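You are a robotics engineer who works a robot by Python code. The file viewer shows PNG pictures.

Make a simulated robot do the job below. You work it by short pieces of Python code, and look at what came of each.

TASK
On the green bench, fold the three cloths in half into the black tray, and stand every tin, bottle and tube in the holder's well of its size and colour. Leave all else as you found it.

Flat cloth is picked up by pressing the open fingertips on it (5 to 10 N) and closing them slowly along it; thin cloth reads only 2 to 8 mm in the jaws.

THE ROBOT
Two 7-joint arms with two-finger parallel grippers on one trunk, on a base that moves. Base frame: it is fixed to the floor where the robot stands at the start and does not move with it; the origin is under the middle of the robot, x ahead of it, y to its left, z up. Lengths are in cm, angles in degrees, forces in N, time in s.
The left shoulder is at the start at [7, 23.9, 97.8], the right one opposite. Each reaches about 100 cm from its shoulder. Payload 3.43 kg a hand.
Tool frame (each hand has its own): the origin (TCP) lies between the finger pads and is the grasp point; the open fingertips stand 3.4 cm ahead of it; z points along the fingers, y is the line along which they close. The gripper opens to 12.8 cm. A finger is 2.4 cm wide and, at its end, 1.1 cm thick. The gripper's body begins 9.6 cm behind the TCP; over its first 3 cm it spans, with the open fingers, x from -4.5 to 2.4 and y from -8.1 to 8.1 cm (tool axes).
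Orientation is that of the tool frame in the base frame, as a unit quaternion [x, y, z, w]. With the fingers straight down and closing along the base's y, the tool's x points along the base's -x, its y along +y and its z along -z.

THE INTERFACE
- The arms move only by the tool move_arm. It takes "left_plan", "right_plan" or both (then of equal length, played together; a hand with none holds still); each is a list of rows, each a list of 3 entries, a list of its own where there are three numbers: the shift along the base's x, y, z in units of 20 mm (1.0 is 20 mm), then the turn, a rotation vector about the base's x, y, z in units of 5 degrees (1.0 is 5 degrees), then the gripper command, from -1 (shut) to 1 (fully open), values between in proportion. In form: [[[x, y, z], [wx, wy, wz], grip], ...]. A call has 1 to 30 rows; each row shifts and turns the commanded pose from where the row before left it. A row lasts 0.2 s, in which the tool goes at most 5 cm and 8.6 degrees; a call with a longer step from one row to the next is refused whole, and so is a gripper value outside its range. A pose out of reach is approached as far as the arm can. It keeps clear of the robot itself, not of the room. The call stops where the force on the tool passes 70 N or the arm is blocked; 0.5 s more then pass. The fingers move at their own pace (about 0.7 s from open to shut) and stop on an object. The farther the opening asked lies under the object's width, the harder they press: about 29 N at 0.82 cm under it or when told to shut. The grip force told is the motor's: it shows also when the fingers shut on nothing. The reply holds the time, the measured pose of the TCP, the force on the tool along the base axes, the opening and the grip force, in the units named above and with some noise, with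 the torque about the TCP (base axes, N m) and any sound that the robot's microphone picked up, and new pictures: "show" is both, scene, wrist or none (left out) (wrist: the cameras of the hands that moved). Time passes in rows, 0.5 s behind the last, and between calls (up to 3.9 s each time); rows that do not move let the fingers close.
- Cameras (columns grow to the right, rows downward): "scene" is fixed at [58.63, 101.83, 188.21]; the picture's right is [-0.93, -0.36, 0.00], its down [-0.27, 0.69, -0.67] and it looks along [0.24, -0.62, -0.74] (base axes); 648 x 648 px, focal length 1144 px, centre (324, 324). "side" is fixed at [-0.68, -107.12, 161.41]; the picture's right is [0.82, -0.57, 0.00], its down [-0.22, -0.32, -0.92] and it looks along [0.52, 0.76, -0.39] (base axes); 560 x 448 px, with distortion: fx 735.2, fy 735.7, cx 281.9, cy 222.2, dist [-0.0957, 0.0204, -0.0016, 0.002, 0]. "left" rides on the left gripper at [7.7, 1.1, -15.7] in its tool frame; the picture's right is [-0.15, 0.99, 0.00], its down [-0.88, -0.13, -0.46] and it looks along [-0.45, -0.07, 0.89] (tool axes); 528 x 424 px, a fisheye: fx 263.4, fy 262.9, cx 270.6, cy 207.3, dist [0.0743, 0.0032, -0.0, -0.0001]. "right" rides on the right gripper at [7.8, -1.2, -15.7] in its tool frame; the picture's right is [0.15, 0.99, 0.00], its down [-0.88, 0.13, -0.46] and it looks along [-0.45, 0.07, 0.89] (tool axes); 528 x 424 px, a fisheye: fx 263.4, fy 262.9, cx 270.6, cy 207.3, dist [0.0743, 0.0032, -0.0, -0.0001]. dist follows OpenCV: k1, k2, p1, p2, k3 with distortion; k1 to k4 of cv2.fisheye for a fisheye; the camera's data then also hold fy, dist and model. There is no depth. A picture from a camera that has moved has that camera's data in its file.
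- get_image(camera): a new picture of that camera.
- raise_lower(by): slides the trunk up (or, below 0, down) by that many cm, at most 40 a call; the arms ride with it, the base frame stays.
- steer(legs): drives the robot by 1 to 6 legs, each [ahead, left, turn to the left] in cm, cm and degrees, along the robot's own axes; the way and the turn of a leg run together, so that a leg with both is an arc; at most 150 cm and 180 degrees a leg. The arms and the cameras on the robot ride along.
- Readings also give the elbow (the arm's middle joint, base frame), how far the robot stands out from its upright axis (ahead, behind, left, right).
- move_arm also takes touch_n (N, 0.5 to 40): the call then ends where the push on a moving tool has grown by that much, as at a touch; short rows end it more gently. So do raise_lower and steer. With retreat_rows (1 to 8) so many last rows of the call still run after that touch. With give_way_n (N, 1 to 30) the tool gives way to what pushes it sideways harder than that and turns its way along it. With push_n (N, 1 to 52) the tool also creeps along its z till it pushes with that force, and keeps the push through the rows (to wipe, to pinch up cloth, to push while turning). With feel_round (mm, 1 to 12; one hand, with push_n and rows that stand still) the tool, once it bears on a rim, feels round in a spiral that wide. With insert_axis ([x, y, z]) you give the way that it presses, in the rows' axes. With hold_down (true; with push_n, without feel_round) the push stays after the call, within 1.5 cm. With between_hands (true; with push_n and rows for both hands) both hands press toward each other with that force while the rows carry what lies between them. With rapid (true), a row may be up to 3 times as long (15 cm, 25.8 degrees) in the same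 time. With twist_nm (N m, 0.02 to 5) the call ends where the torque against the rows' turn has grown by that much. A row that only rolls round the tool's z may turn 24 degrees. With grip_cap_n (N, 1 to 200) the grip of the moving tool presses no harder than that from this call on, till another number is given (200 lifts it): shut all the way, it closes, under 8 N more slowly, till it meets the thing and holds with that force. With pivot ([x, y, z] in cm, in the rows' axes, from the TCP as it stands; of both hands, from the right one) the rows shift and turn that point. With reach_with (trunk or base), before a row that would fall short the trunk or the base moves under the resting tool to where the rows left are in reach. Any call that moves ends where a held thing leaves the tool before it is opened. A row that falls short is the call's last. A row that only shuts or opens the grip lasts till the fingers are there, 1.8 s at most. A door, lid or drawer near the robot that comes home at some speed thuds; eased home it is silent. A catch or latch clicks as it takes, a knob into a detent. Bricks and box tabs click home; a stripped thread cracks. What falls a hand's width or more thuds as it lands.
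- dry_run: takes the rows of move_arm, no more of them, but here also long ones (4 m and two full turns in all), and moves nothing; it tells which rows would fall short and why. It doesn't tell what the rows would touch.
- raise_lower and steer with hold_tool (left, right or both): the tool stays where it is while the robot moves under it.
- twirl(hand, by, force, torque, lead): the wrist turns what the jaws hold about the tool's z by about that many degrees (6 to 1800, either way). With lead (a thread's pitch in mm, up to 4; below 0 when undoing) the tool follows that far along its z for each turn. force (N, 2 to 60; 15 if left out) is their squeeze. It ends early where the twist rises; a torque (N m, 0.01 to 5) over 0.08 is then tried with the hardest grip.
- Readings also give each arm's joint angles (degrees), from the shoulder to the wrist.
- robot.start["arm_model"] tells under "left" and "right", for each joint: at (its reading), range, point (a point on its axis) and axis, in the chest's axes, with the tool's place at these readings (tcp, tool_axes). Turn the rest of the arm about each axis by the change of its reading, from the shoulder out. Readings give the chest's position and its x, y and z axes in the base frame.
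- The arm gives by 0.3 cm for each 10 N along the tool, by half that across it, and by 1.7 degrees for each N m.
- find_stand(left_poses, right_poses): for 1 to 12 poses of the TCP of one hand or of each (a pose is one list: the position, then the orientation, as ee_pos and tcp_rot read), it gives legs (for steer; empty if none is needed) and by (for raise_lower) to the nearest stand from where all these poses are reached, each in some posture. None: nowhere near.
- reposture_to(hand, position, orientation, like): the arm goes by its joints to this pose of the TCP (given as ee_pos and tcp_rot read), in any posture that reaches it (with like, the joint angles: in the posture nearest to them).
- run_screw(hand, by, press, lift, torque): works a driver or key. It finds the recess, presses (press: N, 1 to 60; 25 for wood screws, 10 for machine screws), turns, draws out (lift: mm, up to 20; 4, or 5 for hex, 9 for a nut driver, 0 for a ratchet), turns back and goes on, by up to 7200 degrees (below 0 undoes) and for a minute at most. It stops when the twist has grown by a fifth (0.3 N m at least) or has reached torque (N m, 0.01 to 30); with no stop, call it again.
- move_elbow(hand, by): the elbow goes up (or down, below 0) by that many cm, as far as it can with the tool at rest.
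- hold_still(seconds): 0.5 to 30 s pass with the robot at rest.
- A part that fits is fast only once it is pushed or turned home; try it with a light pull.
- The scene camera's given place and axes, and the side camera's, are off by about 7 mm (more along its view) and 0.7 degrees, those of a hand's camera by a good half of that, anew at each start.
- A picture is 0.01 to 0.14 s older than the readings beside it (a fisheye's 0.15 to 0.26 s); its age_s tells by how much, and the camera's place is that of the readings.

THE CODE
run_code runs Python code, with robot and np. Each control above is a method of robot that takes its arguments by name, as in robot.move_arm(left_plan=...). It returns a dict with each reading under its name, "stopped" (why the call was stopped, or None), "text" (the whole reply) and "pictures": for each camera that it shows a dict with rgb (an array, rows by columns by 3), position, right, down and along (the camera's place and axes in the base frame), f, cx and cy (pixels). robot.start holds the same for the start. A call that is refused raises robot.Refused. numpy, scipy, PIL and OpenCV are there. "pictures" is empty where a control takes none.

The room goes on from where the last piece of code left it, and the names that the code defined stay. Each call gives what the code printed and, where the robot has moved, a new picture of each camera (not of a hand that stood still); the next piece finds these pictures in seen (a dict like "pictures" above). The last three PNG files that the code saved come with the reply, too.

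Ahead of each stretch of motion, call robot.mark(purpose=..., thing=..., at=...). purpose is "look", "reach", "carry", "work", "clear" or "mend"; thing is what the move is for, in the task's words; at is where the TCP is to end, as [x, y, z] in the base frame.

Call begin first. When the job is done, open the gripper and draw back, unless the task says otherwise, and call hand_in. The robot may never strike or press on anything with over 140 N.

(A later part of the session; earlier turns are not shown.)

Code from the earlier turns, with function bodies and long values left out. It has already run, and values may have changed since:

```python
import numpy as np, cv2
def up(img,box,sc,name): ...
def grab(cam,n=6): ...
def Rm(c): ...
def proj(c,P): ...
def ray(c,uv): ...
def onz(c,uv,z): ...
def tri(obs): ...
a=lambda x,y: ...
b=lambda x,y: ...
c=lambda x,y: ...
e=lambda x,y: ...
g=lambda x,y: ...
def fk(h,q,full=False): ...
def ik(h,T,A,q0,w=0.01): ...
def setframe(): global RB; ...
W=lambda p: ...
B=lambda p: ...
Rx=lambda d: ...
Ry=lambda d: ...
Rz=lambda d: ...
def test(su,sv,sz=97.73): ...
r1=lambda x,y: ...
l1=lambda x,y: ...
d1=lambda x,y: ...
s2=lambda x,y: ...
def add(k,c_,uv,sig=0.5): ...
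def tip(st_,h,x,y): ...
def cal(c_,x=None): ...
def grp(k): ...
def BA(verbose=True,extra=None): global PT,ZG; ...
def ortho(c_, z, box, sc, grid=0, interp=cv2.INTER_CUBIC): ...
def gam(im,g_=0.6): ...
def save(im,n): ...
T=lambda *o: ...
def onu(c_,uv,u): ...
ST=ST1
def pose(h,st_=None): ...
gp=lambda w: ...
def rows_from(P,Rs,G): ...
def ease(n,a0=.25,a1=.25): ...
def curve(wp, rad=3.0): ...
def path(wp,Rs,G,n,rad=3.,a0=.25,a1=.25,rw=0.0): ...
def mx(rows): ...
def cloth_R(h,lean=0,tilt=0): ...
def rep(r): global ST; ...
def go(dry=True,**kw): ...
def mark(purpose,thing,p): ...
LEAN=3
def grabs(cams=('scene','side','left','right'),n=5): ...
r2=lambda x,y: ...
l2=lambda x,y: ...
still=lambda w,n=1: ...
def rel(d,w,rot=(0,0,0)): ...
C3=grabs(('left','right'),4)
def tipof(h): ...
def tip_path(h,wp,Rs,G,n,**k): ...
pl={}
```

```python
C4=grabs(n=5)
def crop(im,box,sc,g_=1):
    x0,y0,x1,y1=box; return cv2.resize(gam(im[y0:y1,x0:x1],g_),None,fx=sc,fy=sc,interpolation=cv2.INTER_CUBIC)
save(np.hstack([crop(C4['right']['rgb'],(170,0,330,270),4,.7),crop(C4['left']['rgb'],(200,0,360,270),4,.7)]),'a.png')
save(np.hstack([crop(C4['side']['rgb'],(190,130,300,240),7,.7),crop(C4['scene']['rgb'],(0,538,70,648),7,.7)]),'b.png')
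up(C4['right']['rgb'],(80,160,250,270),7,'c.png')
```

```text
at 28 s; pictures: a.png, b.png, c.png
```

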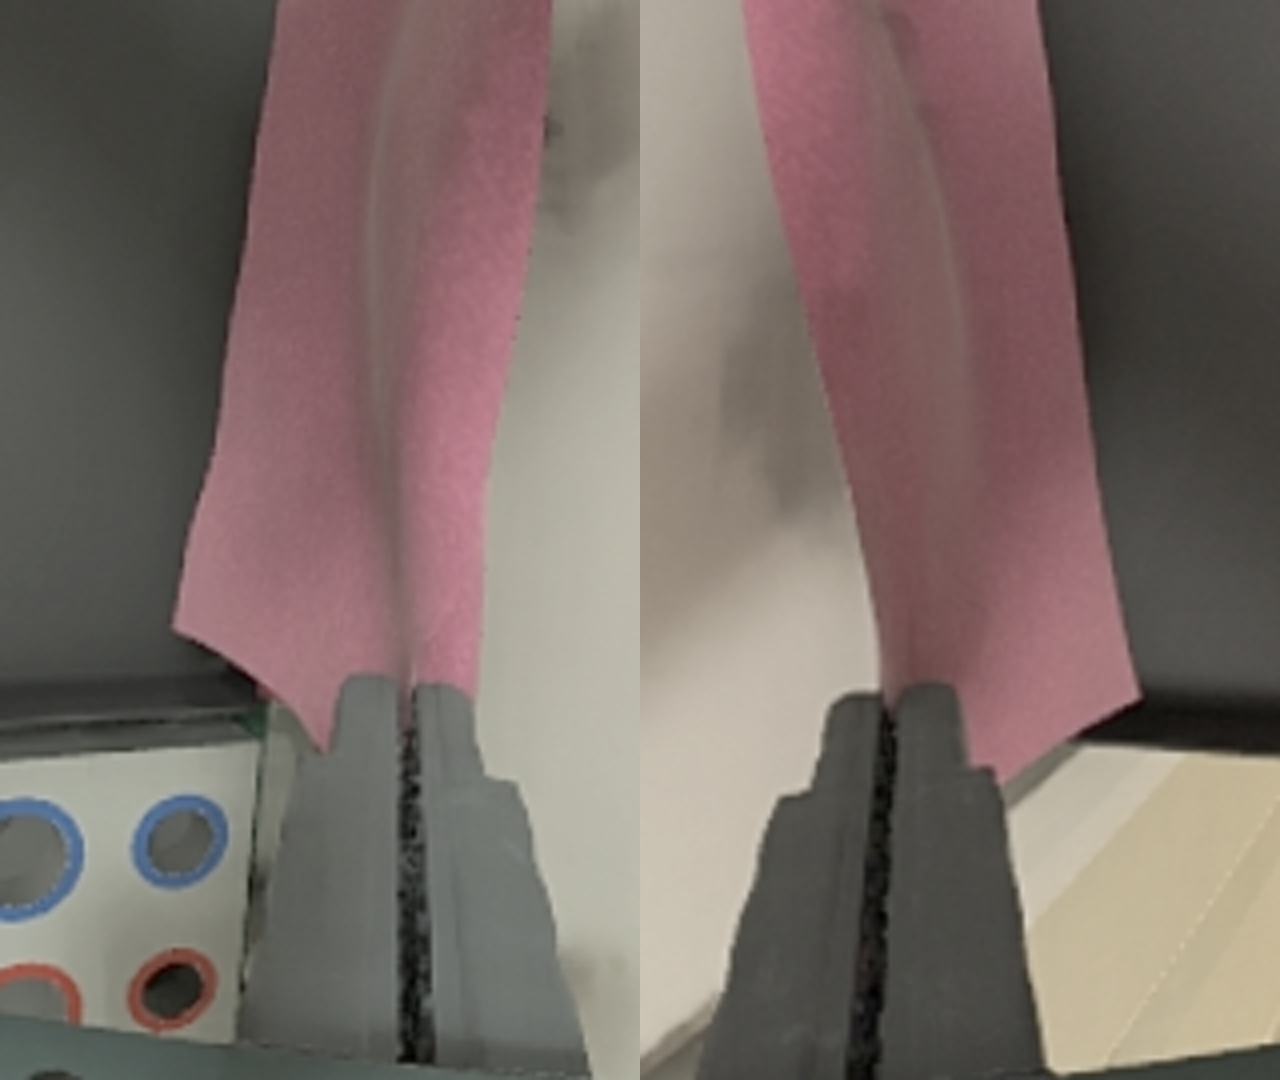

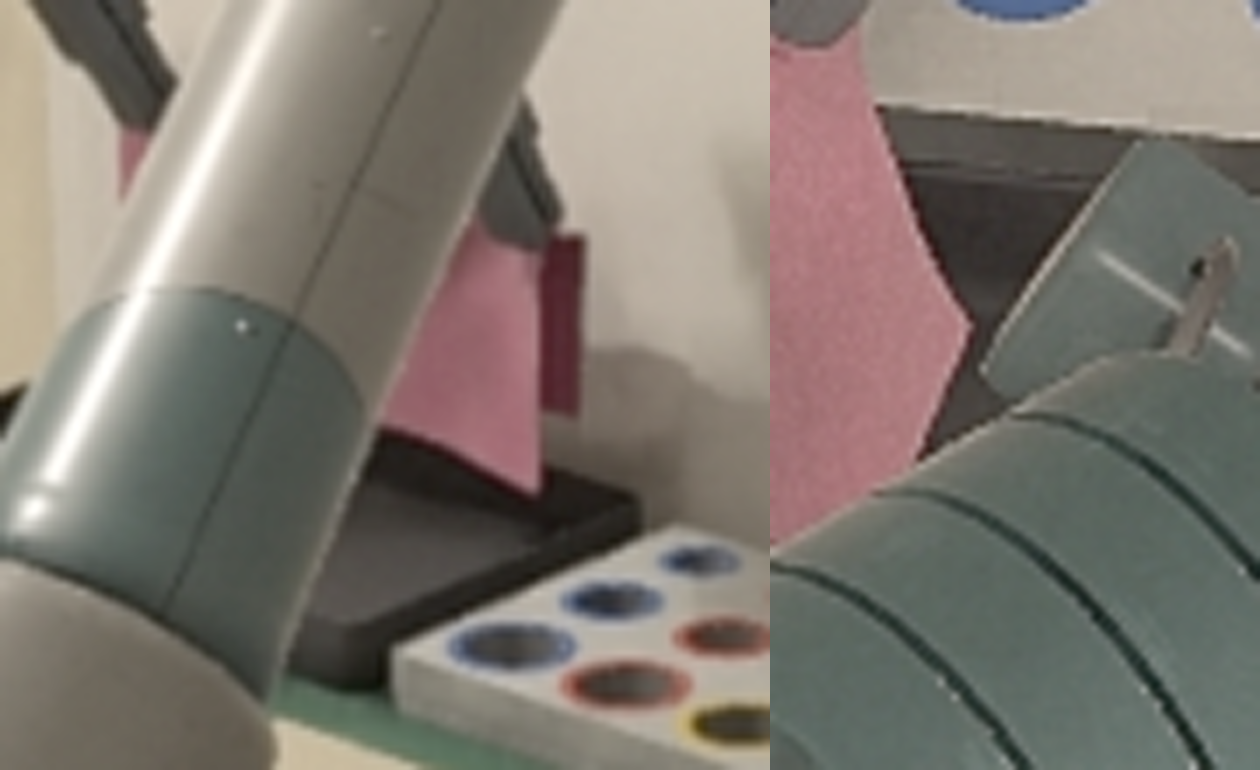

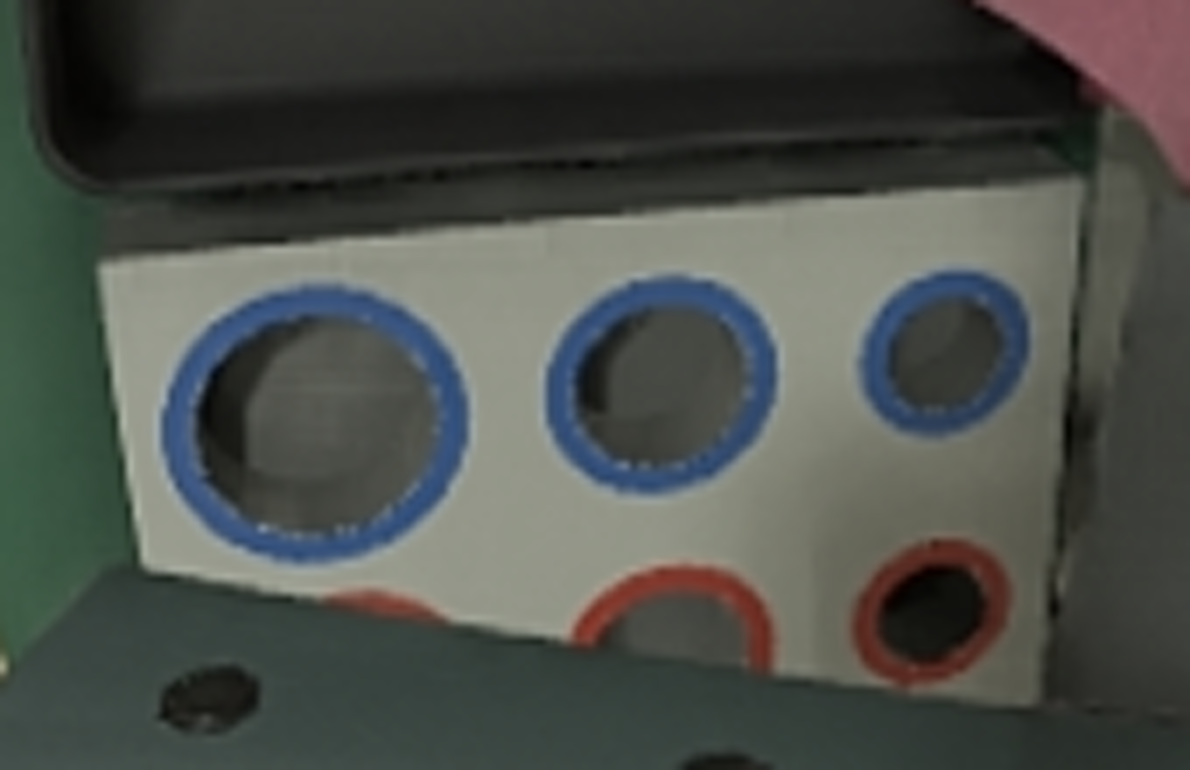

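```python
R4,L4,D4,S4=C4['right'],C4['left'],C4['side'],C4['scene']
print('near layer right corner',T((R4,[170+173/4,627/4]),(D4,[190+540/7,130+497/7]),(S4,[(972-770)/7,538+323/7])))
print('far layer right corner',T((R4,[170+258/4,698/4]),(D4,[190+578/7,130+416/7])))
def onv(c_,uv,v):
    c2=cal(c_); d=ray(c2,uv)[0]@RB; p=B(c2['position']); return p+d*(v-p[1])/d[1]
def onzb(c_,uv,z): return B(onz(cal(c_),uv,z))
for z in (85,85.5,86): print('near layer left corner',onzb(L4,[200+(1141-640)/4,697/4],z),'mid',onzb(R4,[170+276/4,0],z))
print('far layer top',onv(D4,[190+586/7,130+235/7],53.3))
r4=lambda x,y:np.array([80+x/7,160+y/7])
for k,p in {'wb2':(316,424),'wb1':(661,384),'wb0':(945,353),'wr0':(931,612),'h_nl':(98,262),'h_fl':(1085,177)}.items():
    if k in PT: print(k,proj(cal(R4),PT[k])[0]-r4(*p))
    add(k,R4,r4(*p))
BA(False)
```

```text
near layer right corner (array([42.51, 54.39, 83.85]), [array([-0.9,  0.8]), array([ 0. , -0.1]), array([-1. ,  0.8])])
far layer right corner (array([43.81, 53.4 , 87.25]), [array([-0.3, -0.2]), array([ 0.1, -0.1])])
near layer left corner [42.24 79.25 85.  ] mid [42.99 71.56 85.  ]
near layer left corner [42.03 79.07 85.5 ] mid [42.77 71.38 85.5 ]
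near layer left corner [41.83 78.89 86.  ] mid [42.56 71.2  86.  ]
far layer top [44.2  53.3  94.93]
wb1 [-0.77  0.38]
wb0 [-0.76  0.21]
wr0 [-0.7   0.46]
h_nl [-1.98  0.43]
h_fl [-1.24  0.5 ]
rms 0.494685817818997
scene [ 0.16  0.13  1.05 -0.2  -0.31  0.23] [0.34 0.32 0.18 0.14 0.14 0.09]
side [ 0.15 -0.01 -0.03  0.37  0.22  0.1 ] [0.32 0.3  0.32 0.1  0.1  0.09]
left [ 0.35  0.07 -0.4   0.02 -0.1  -0.24] [0.08 0.1  0.1  0.12 0.08 0.06]
right [ 0.07  0.32 -0.43 -0.17  0.01 -0.15] [0.07 0.08 0.08 0.11 0.08 0.05]
{'B': np.float64(88.29), 'N': np.float64(84.55), 'T': np.float64(88.8), 'cloth': np.float64(80.14), 'holder': np.float64(82.66)} [0.13 0.13 0.12 0.11 0.11]
at 28 s; pictures: none, as the robot has not moved
```

```python
pl={}
for h,v,dz,du in(('left',76.6,0,0),('right',55.3,0,.3)):
    pl[h+'_plan']=tip_path(h,[[43.7,v,91.6+dz],[40.5+du/2,v,89+dz],[33.6+du,v,82.1]],[cloth_R(h,LEAN,32),cloth_R(h,LEAN,34),cloth_R(h,LEAN,38)],[0,0,0,0],20,rad=1.5); print(mx(pl[h+'_plan']))
mark('work','pink cloth',np.array([33.9,55.3,82.1])-cloth_R('right',LEAN,38)[:,2]*3.4)
r=go(**pl)
```

```text
(np.float64(1.09), np.float64(0.53))
(np.float64(1.04), np.float64(0.58))
t 32.3 stopped None
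left tcp [31.53 76.82 84.76] tip [33.61 76.64 82.08] z [ 0.61 -0.05 -0.79] F [ 0.49 -0.86 -0.1 ] gap 0.19 gf 28.9 q [121.2, 63.6, -119.2, 121.7, -111.6, 59.6, -26.4]
right tcp [31.8  55.12 84.8 ] tip [33.89 55.31 82.12] z [ 0.61  0.05 -0.79] F [ 0.48 -0.13  1.5 ] gap 0.19 gf 20.4 q [128.3, -7.7, -125.0, 98.7, -97.1, 52.3, 19.0]
  > left joints allow a turn about the tool's z of: [150.0, -200.0]
  > right joints allow a turn about the tool's z of: [190.0, -190.0]
at 32 s; pictures: scene, right, left, side
```

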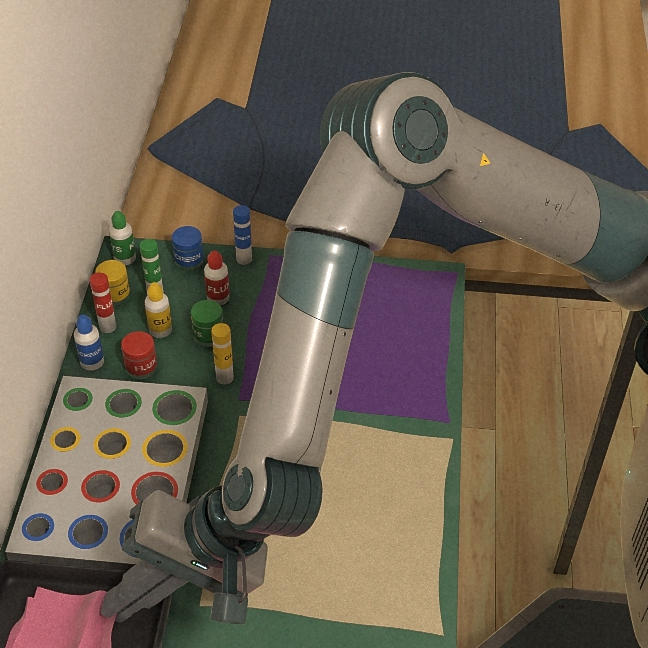

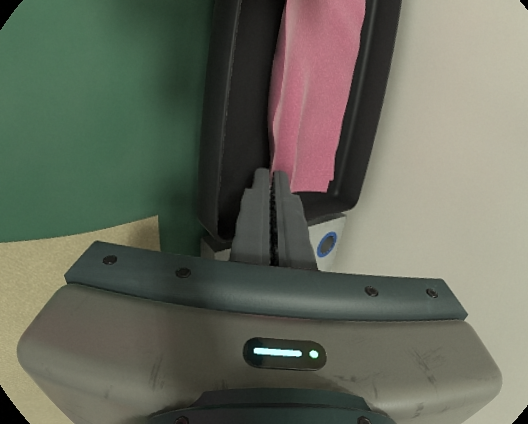

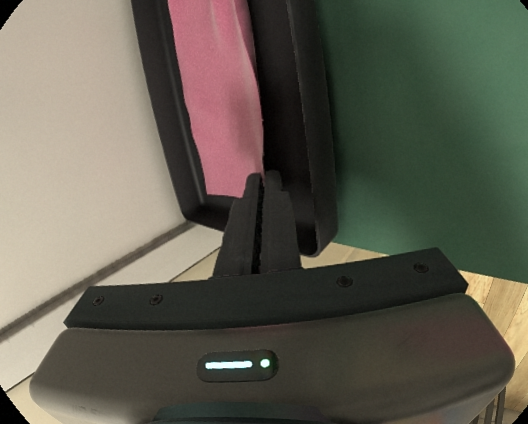

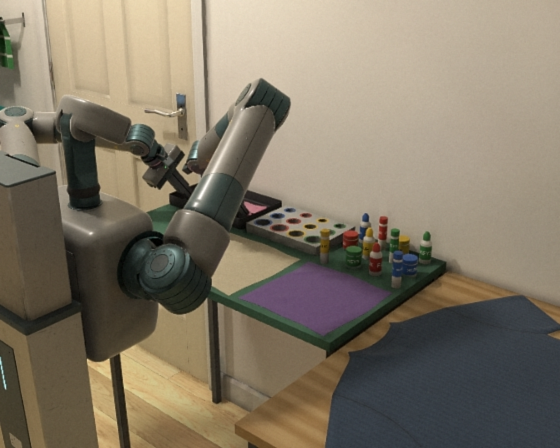

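```python
C5=grabs(('left','right','scene'),4)
save(np.hstack([ortho(C5['left'],80.5,(26,48,62,83),28,2),ortho(C5['right'],80.5,(26,48,49,72),28,2)]),'a.png')
save(crop(C5['scene']['rgb'],(0,548,180,648),6,.7),'b.png')
```

```text
at 32 s; pictures: a.png, b.png
```

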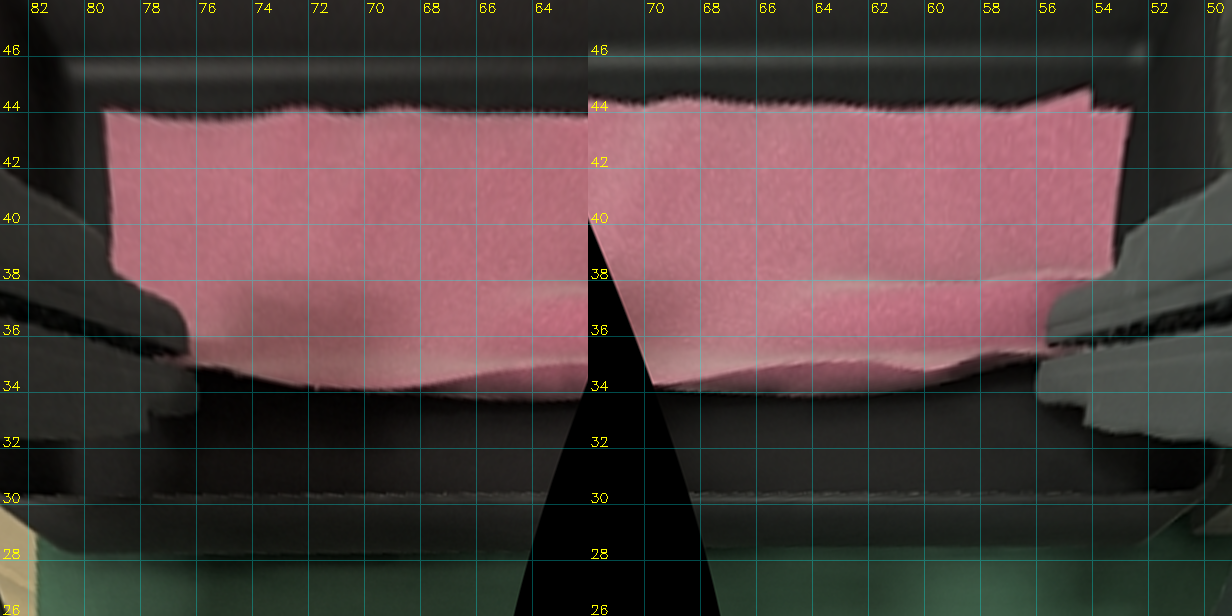

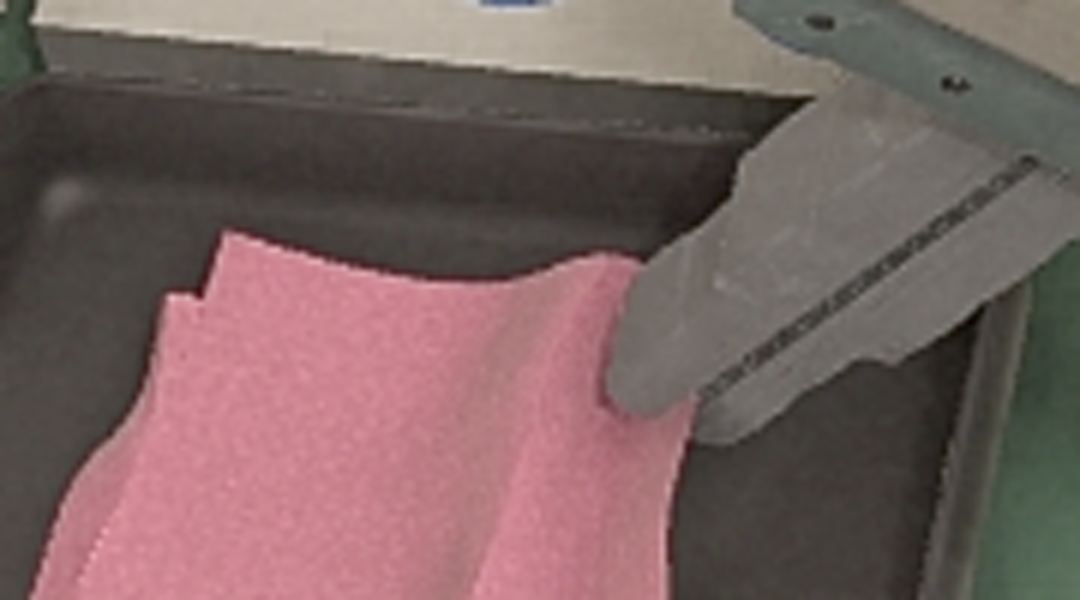

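```python
pl={}
for h in('left','right'):
    t0=tipof(h); R_=pose(h)[1]
    pl[h+'_plan']=still(2.0,1)+tip_path(h,[t0+[-2.2,0,3.2],t0+[-5,0,8]],[R_,cloth_R(h,LEAN,28)],[2,2,2],7,rad=2); print(mx(pl[h+'_plan']))
mark('clear','pink cloth',t0+[-5,0,8]-cloth_R('right',LEAN,28)[:,2]*3.4)
r=go(**pl)
C5=grabs(('left','right','scene'),4)
save(np.hstack([ortho(C5['left'],80.5,(26,48,62,83),28,2),ortho(C5['right'],80.5,(26,48,49,72),28,2)]),'a.png')
save(crop(C5['scene']['rgb'],(0,548,180,648),6,.7),'b.png')
```

```text
(np.float64(1.63), np.float64(2.91))
(np.float64(1.63), np.float64(2.98))
t 34.7 stopped None
left tcp [26.96 76.82 93.11] tip [28.57 76.64 90.12] z [ 0.47 -0.05 -0.88] F [ 0.07 -0.12 -0.3 ] gap 2.0 gf 0.1 q [131.8, 62.8, -115.0, 119.0, -89.3, 73.2, -35.6]
right tcp [27.27 55.19 93.14] tip [28.86 55.36 90.14] z [ 0.47  0.05 -0.88] F [ 0.26 -0.18  0.8 ] gap 2.0 gf 0.1 q [132.6, -2.7, -114.5, 95.6, -76.8, 61.3, 2.4]
  > left joints allow a turn about the tool's z of: [130.0, -200.0]
  > right joints allow a turn about the tool's z of: [180.0, -170.0]
at 35 s; pictures: scene, right, left, side, a.png, b.png
```

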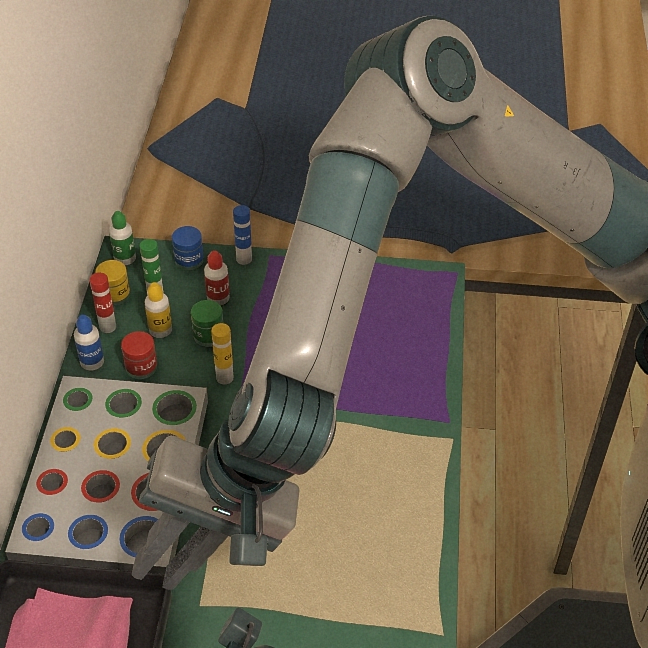

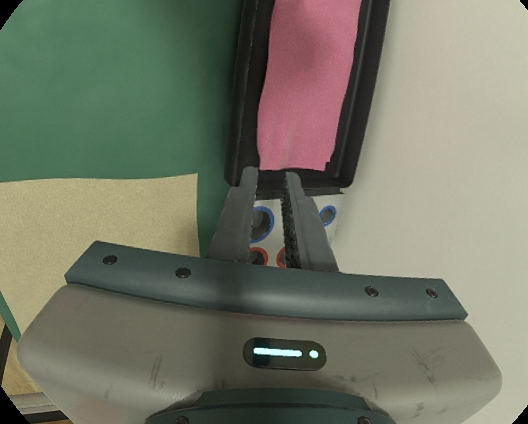

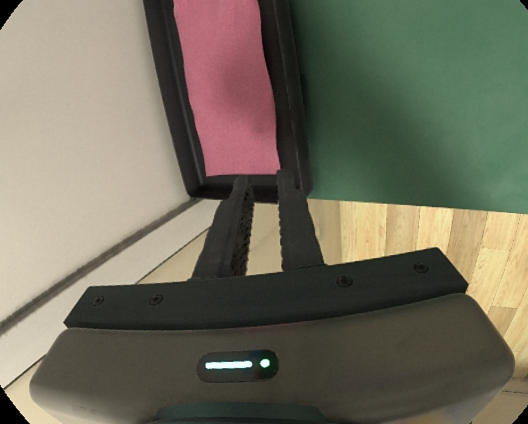

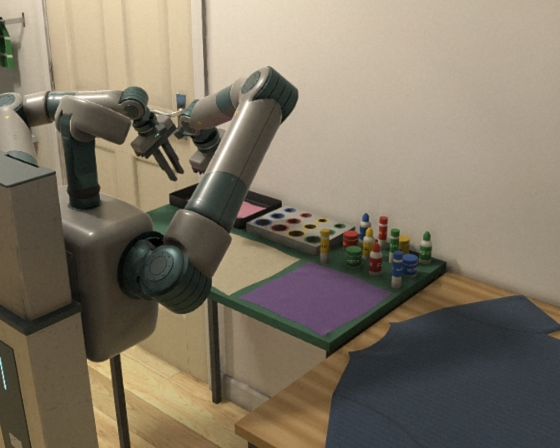

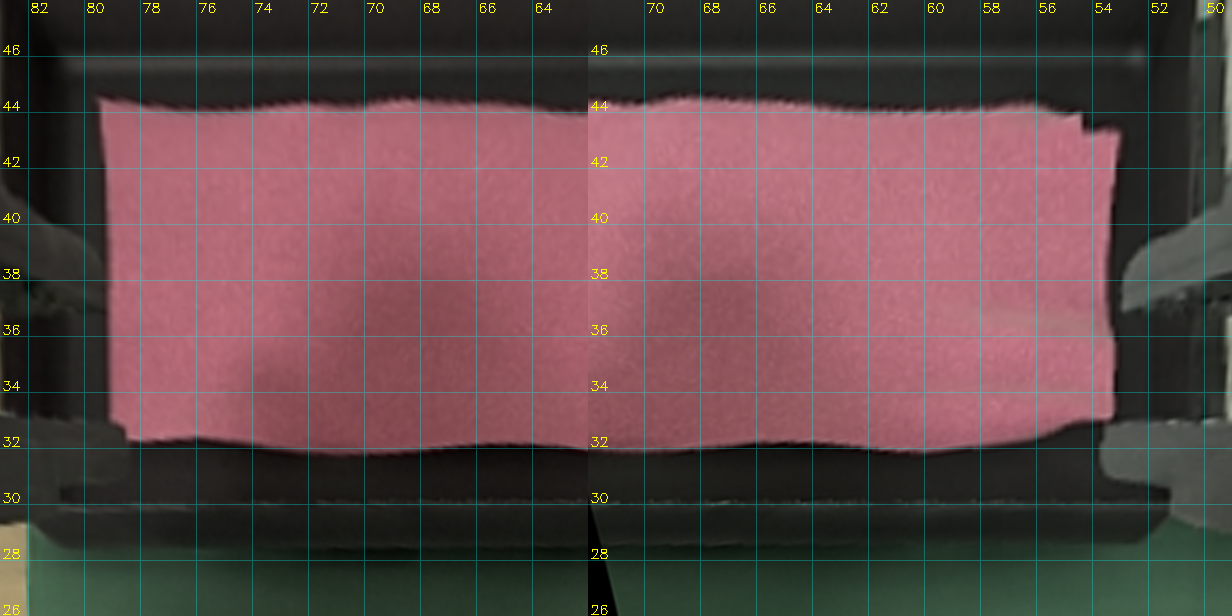

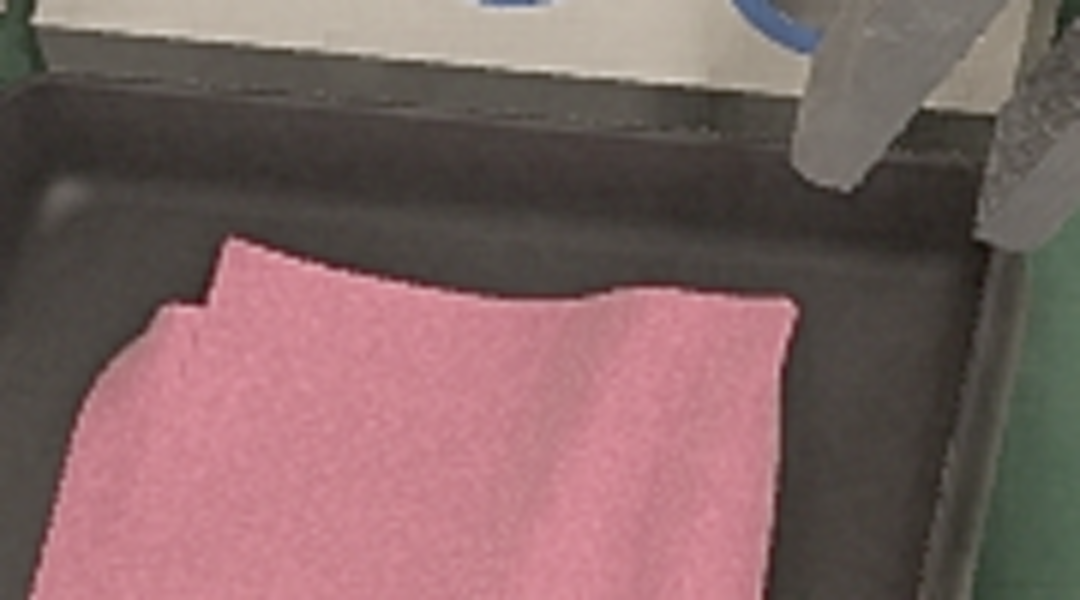

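```python
for k in PT:
    if k.startswith('c_tan') or k.startswith('c_pur'): print(k,B(PT[k]))
def to_cloth(name,tips,n,w=4.2):
    pl={}
    for h in tips:
        t_=np.array(tips[h]); R_=cloth_R(h,LEAN)
        pl[h+'_plan']=tip_path(h,[t_+[0,0,6],t_],[cloth_R(h,LEAN,2),R_],[ST[h+'_finger_gap'],w,w],n,rad=6); print(mx(pl[h+'_plan']))
    mark('reach',name,t_-R_[:,2]*3.4)
    r=go(**pl)
    for h in tips: print(h,'tilt',np.degrees(pose(h)[1][2,1]))
to_cloth('tan cloth',{'left':[12.9,51.0,80.7],'right':[12.55,29.6,80.7]},14)
C6=grabs(('left','right'),4)
save(np.hstack([ortho(C6['left'],80.1,(-2,28,35,56),25,2),ortho(C6['right'],80.1,(-2,28,25,46),25,2)]),'b.png')
```

```text
c_pur_fr [25.24  0.8  80.13]
c_pur_fl [25.59 25.68 80.13]
c_tan_fr [25.22 27.95 80.13]
c_pur_nr [ 0.14  1.53 80.18]
c_pur_nl [ 0.54 26.39 80.1 ]
c_tan_nr [ 0.02 28.64 80.09]
c_tan_nl [ 0.35 53.53 80.12]
c_tan_fl [25.55 52.91 80.18]
(np.float64(2.84), np.float64(3.34))
(np.float64(2.88), np.float64(3.41))
t 38.9 stopped None
left tcp [12.92 51.12 84.07] tip [12.91 50.96 80.67] z [-0.   -0.05 -1.  ] F [-0.22 -0.04  0.1 ] gap 4.19 gf 0.0 q [123.1, 29.3, -111.8, 126.4, -68.4, 67.8, -1.9]
right tcp [12.57 29.27 84.09] tip [12.56 29.47 80.7 ] z [-0.    0.06 -1.  ] F [ 0.1  -0.03  0.2 ] gap 4.19 gf 0.0 q [129.5, 32.7, -120.0, 129.0, -66.3, 62.8, -7.8]
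  > left joints allow a turn about the tool's z of: [170.0, -200.0]
  > right joints allow a turn about the tool's z of: [200.0, -170.0]
left tilt 0.21762578975709457
right tilt -0.20433469099383758
at 39 s; pictures: scene, right, left, side, b.png
```

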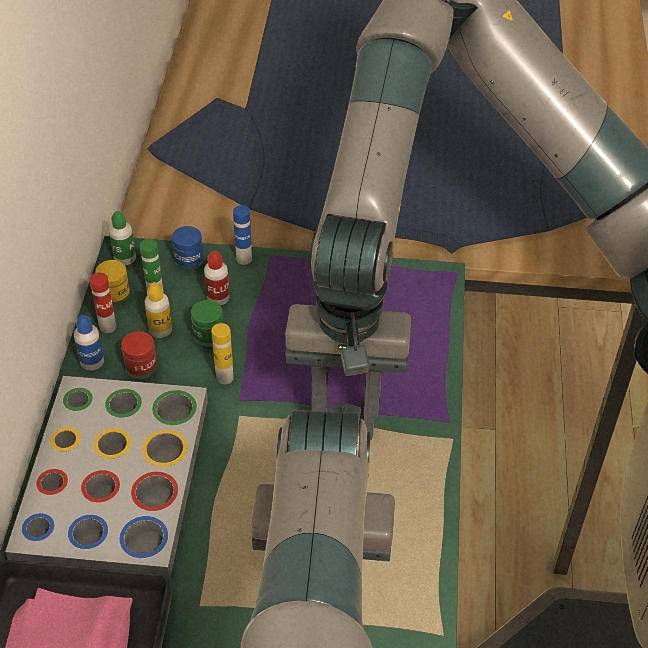

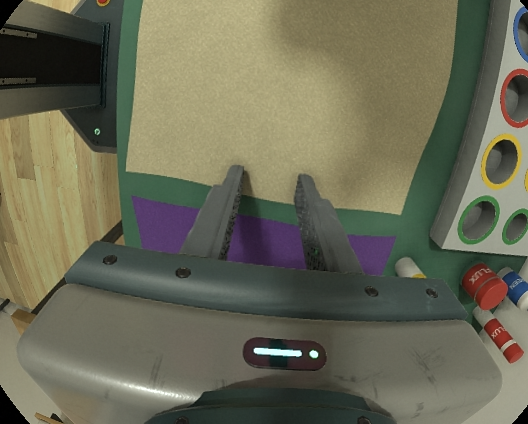

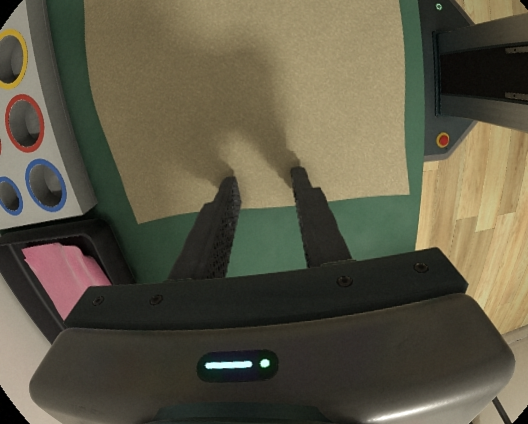

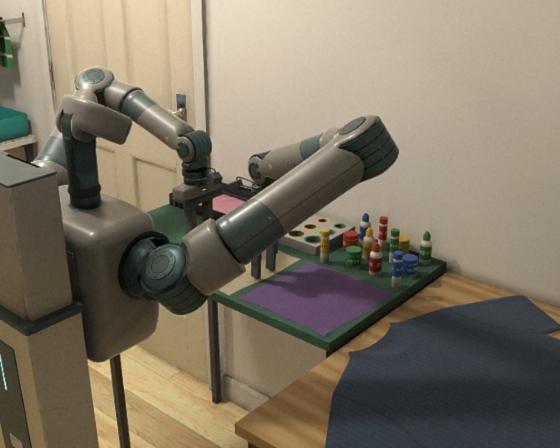

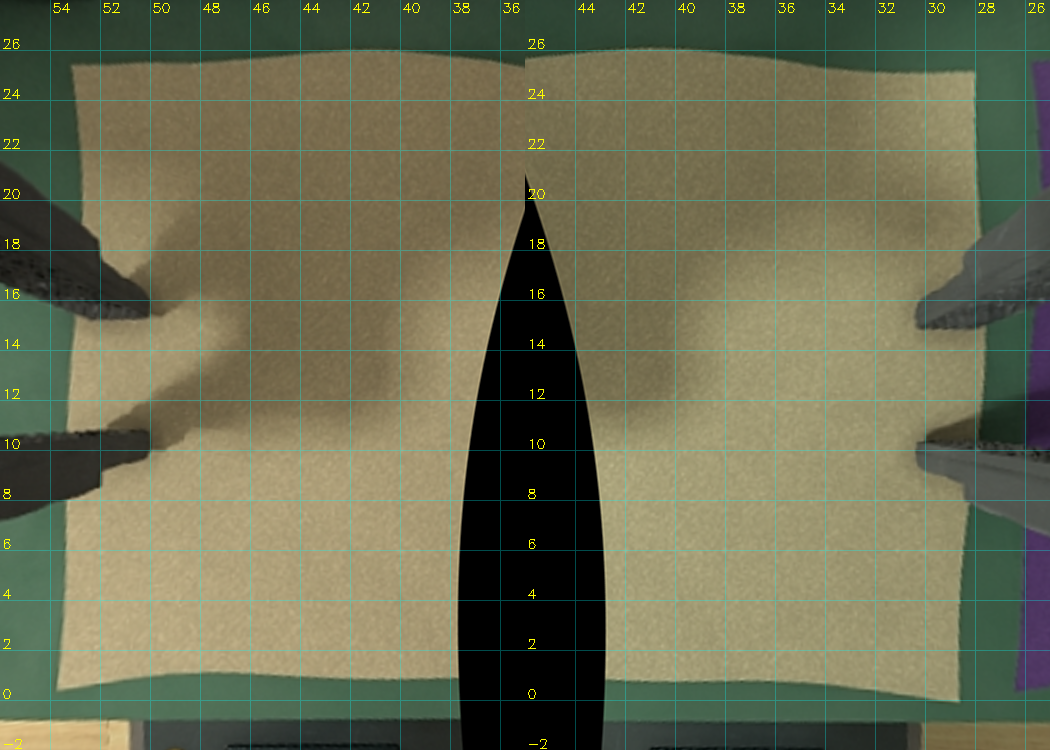

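```python
def pinch(name,w=4.2,du={'left':0,'right':0}):
    pl={}
    for h in('left','right'):
        R_=pose(h)[1]; tl=np.degrees(R_[2,1])*(1 if h=='right' else -1)
        pl[h+'_plan']=[rel([du[h],0,0],w,(0,tl,0))]+still(w,4)+[still(x)[0] for x in(3.3,2.4,1.5,0,0)]
    mark('work',name,pose('right')[0]-[0,0,.55])
    r=go(dry=False,push_n=7,**pl)
pinch('tan cloth',du={'left':.1,'right':.15})
C7=grabs(('left','right'),4)
save(np.hstack([ortho(C7['left'],80.1,(-2,28,35,56),25,2),ortho(C7['right'],80.1,(-2,28,25,46),25,2)]),'b.png')
```

```text
t 41.6 stopped None
left tcp [13.04 51.07 83.53] tip [13.05 50.9  80.13] z [ 0.   -0.05 -1.  ] F [ 0.38 -1.25  7.8 ] gap 0.19 gf 29.3 q [122.4, 29.2, -112.0, 126.5, -69.5, 67.5, -1.7]
right tcp [12.65 29.38 83.58] tip [12.66 29.59 80.19] z [ 0.01  0.06 -1.  ] F [-0.94  0.36  7.5 ] gap 0.19 gf 28.7 q [128.9, 32.5, -120.2, 129.3, -67.7, 62.1, -6.9]
  > left joints allow a turn about the tool's z of: [170.0, -200.0]
  > right joints allow a turn about the tool's z of: [200.0, -170.0]
at 42 s; pictures: scene, right, left, side, b.png
```

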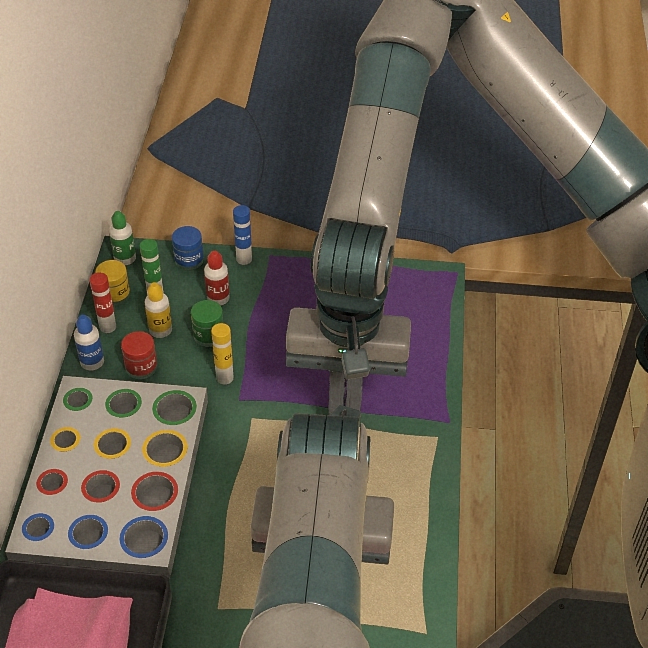

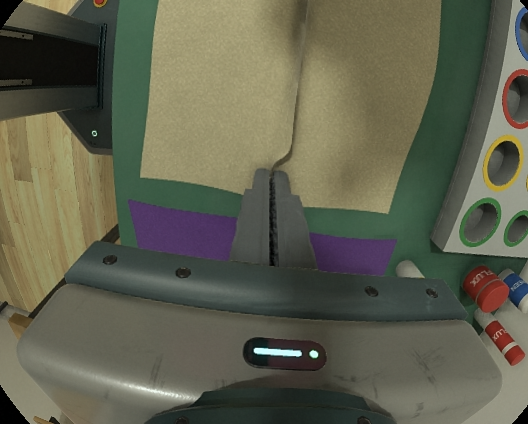

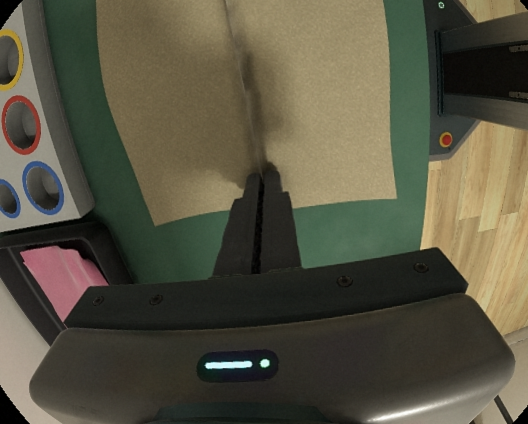

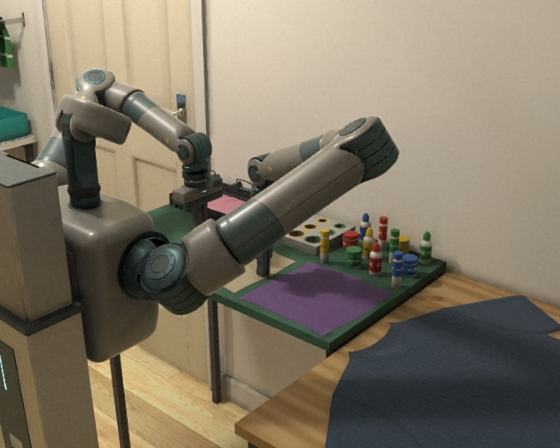

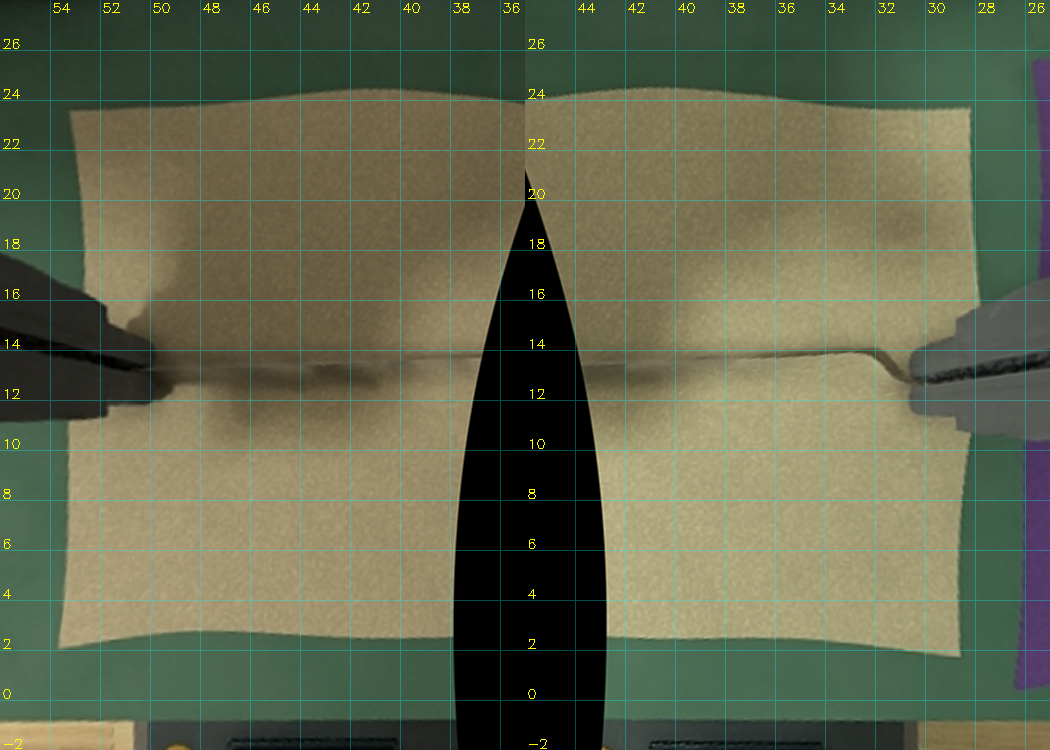

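```python
def carry_cloth(name,n,via=None):
    pl={}; sep=np.linalg.norm(tipof('left')-tipof('right'))
    for h,sg in(('left',1),('right',-1)):
        t0=tipof(h); v=65.85+sg*sep/2
        wp=[[t0[0],t0[1],97.5]]+([[via[0],via[1]+sg*sep/2,97.5]] if via else [])+[[43,v,96.6]]
        Rs=[cloth_R(h,LEAN,4)]+([cloth_R(h,LEAN,15)] if via else [])+[cloth_R(h,LEAN,32)]
        pl[h+'_plan']=tip_path(h,wp,Rs,[0]*(len(wp)+1),n,rad=[7,15] if via else 7,a1=.35); print(mx(pl[h+'_plan']))
    mark('carry',name,np.array(wp[-1])-Rs[-1][:,2]*3.4)
    r=go(**pl)
carry_cloth('tan cloth',25)
C4b=grabs(n=4)
save(np.hstack([crop(C4b['right']['rgb'],(170,0,330,270),4,.7),crop(C4b['left']['rgb'],(200,0,360,270),4,.7)]),'a.png')
save(np.hstack([crop(C4b['side']['rgb'],(190,130,300,240),7,.7),crop(C4b['scene']['rgb'],(0,538,70,648),7,.7)]),'b.png')
```

```text
(np.float64(2.66), np.float64(2.67))
(np.float64(2.67), np.float64(2.76))
t 47.9 stopped None
left tcp [41.19 76.75 99.29] tip [42.98 76.56 96.41] z [ 0.53 -0.05 -0.85] F [-0.36 -0.94 -0.2 ] gap 0.19 gf 29.4 q [125.2, 49.2, -109.9, 90.8, -85.7, 70.5, -49.4]
right tcp [41.3  55.1  99.17] tip [43.09 55.25 96.29] z [ 0.53  0.04 -0.85] F [ 0.02 -0.32  0.9 ] gap 0.19 gf 29.0 q [126.4, -6.0, -115.1, 66.6, -74.2, 66.1, -21.4]
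  > left joints allow a turn about the tool's z of: [120.0, -220.0]
  > right joints allow a turn about the tool's z of: [200.0, -150.0]
at 48 s; pictures: scene, right, left, side, a.png, b.png
```

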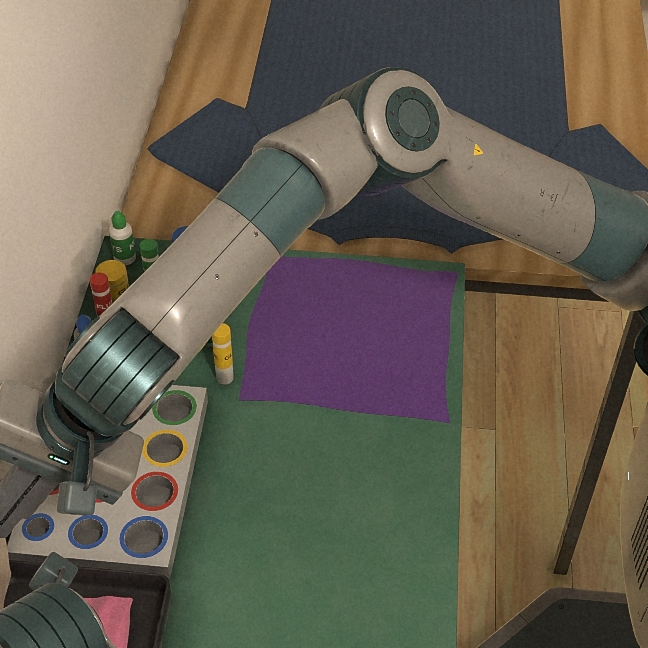

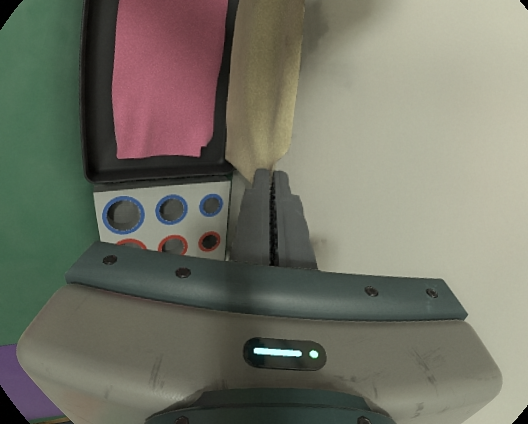

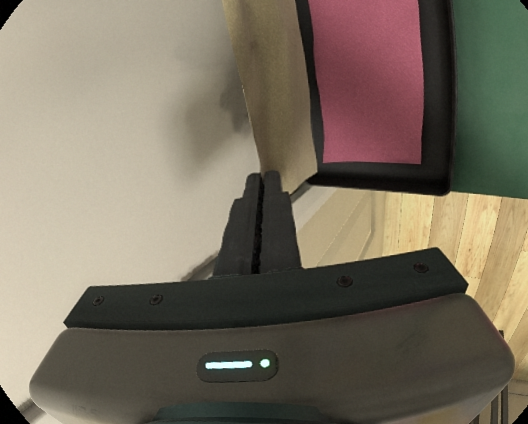

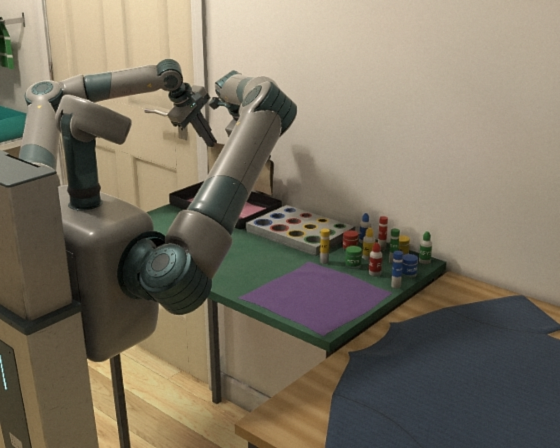

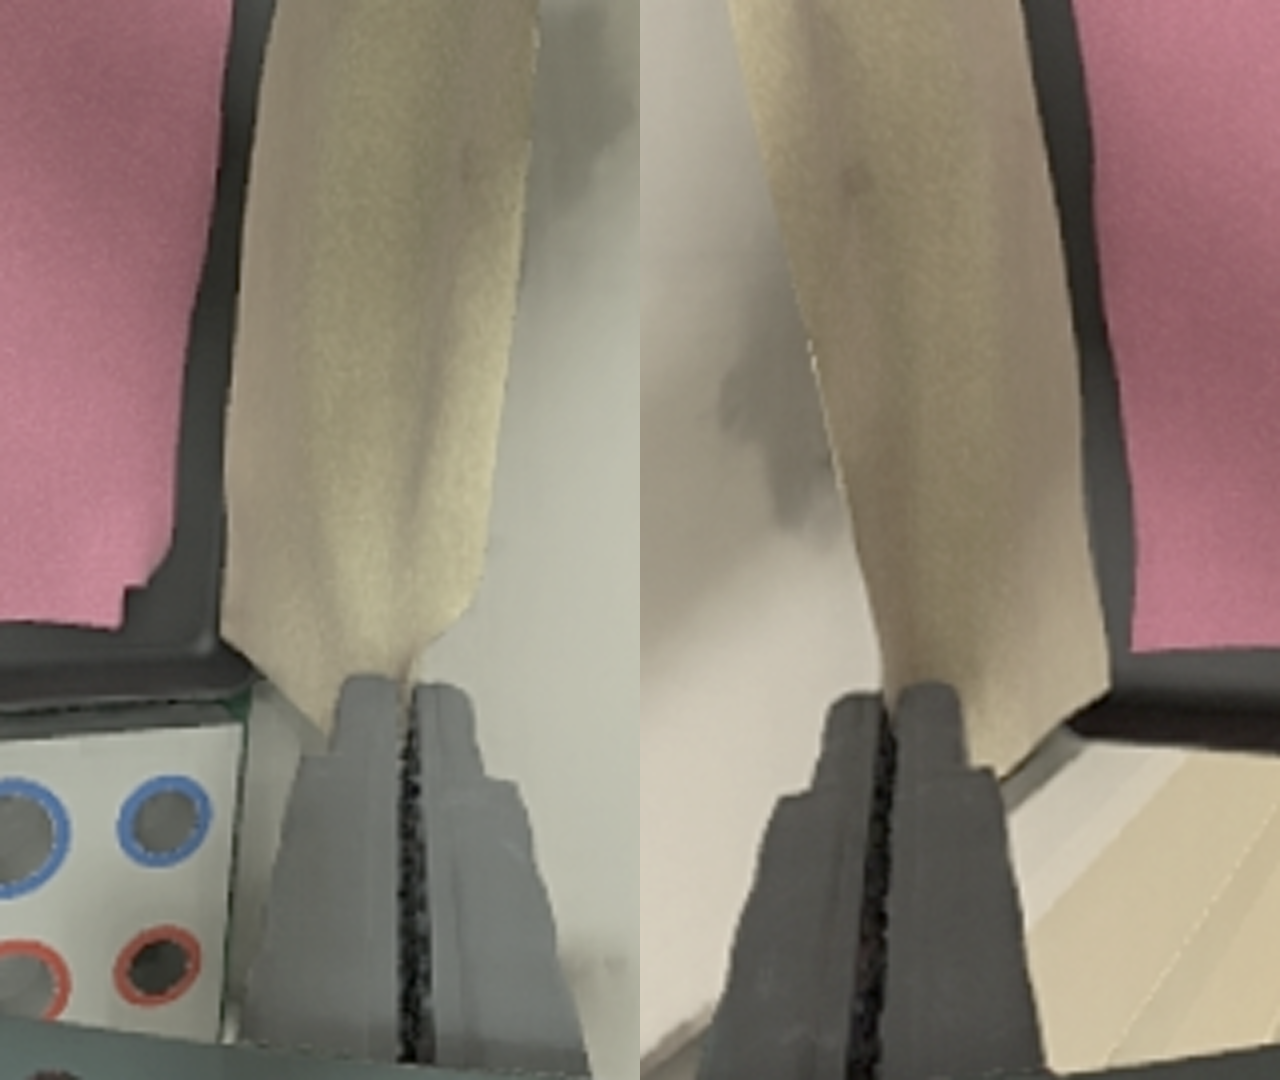

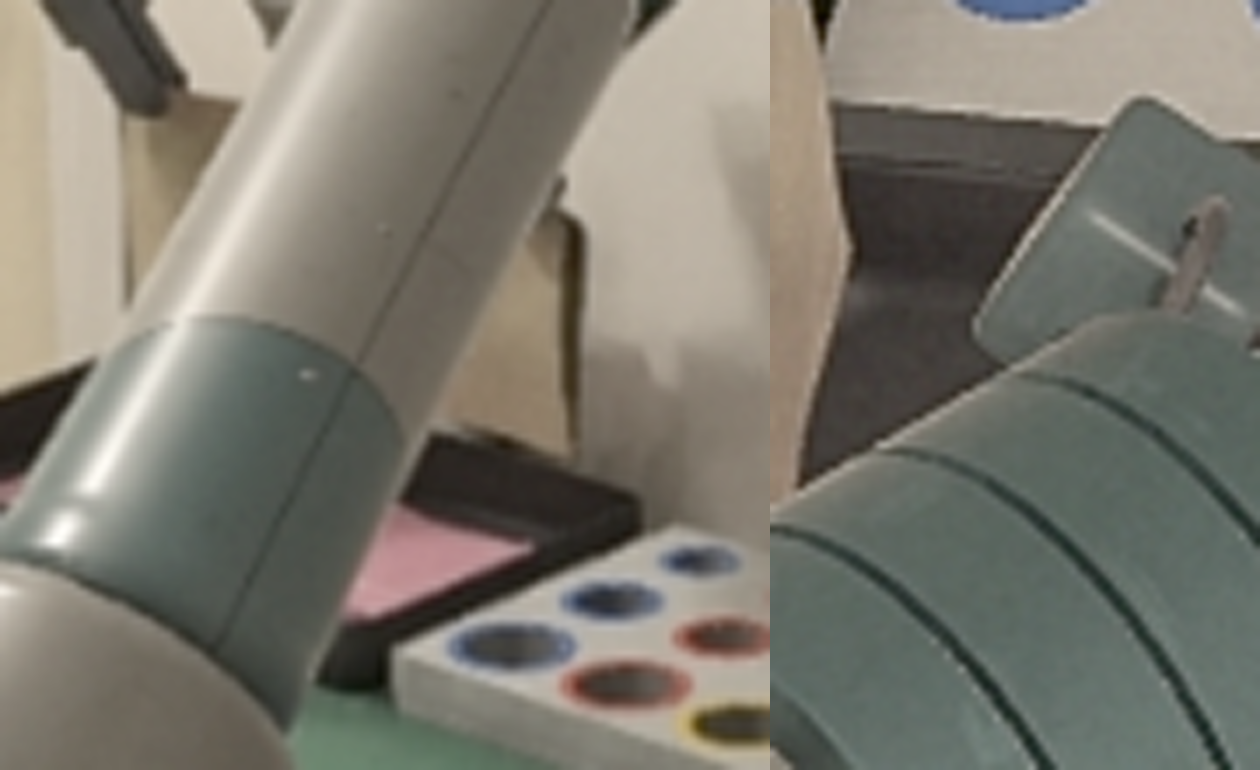

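```python
R4,L4,D4,S4=C4b['right'],C4b['left'],C4b['side'],C4b['scene']
print('near layer right corner',T((R4,[170+220/4,636/4]),(D4,[190+571/7,130+457/7]),(S4,[(853-770)/7,538+247/7])))
for z in (85,85.5,86): print('near layer left corner',onzb(L4,[200+(1110-640)/4,688/4],z),'mid',onzb(R4,[170+270/4,0],z),onzb(R4,[170+228/4,400/4],z),onzb(L4,[200+(1080-640)/4,350/4],z))
save(np.hstack([ortho(L4,80.5,(26,48,62,83),28,2),ortho(R4,80.5,(26,48,49,72),28,2)]),'a.png')
```

```text
near layer right corner (array([44.06, 54.04, 85.32]), [array([-0.1,  0.2]), array([-0.,  0.]), array([-0.2,  0.1])])
near layer left corner [43.47 79.12 85.  ] mid [43.44 71.73 85.  ] [43.73 60.8  85.  ] [43.38 69.42 85.  ]
near layer left corner [43.25 78.95 85.5 ] mid [43.23 71.56 85.5 ] [43.51 60.83 85.5 ] [43.16 69.43 85.5 ]
near layer left corner [43.03 78.78 86.  ] mid [43.02 71.38 86.  ] [43.29 60.85 86.  ] [42.94 69.43 86.  ]
at 48 s; pictures: a.png
```

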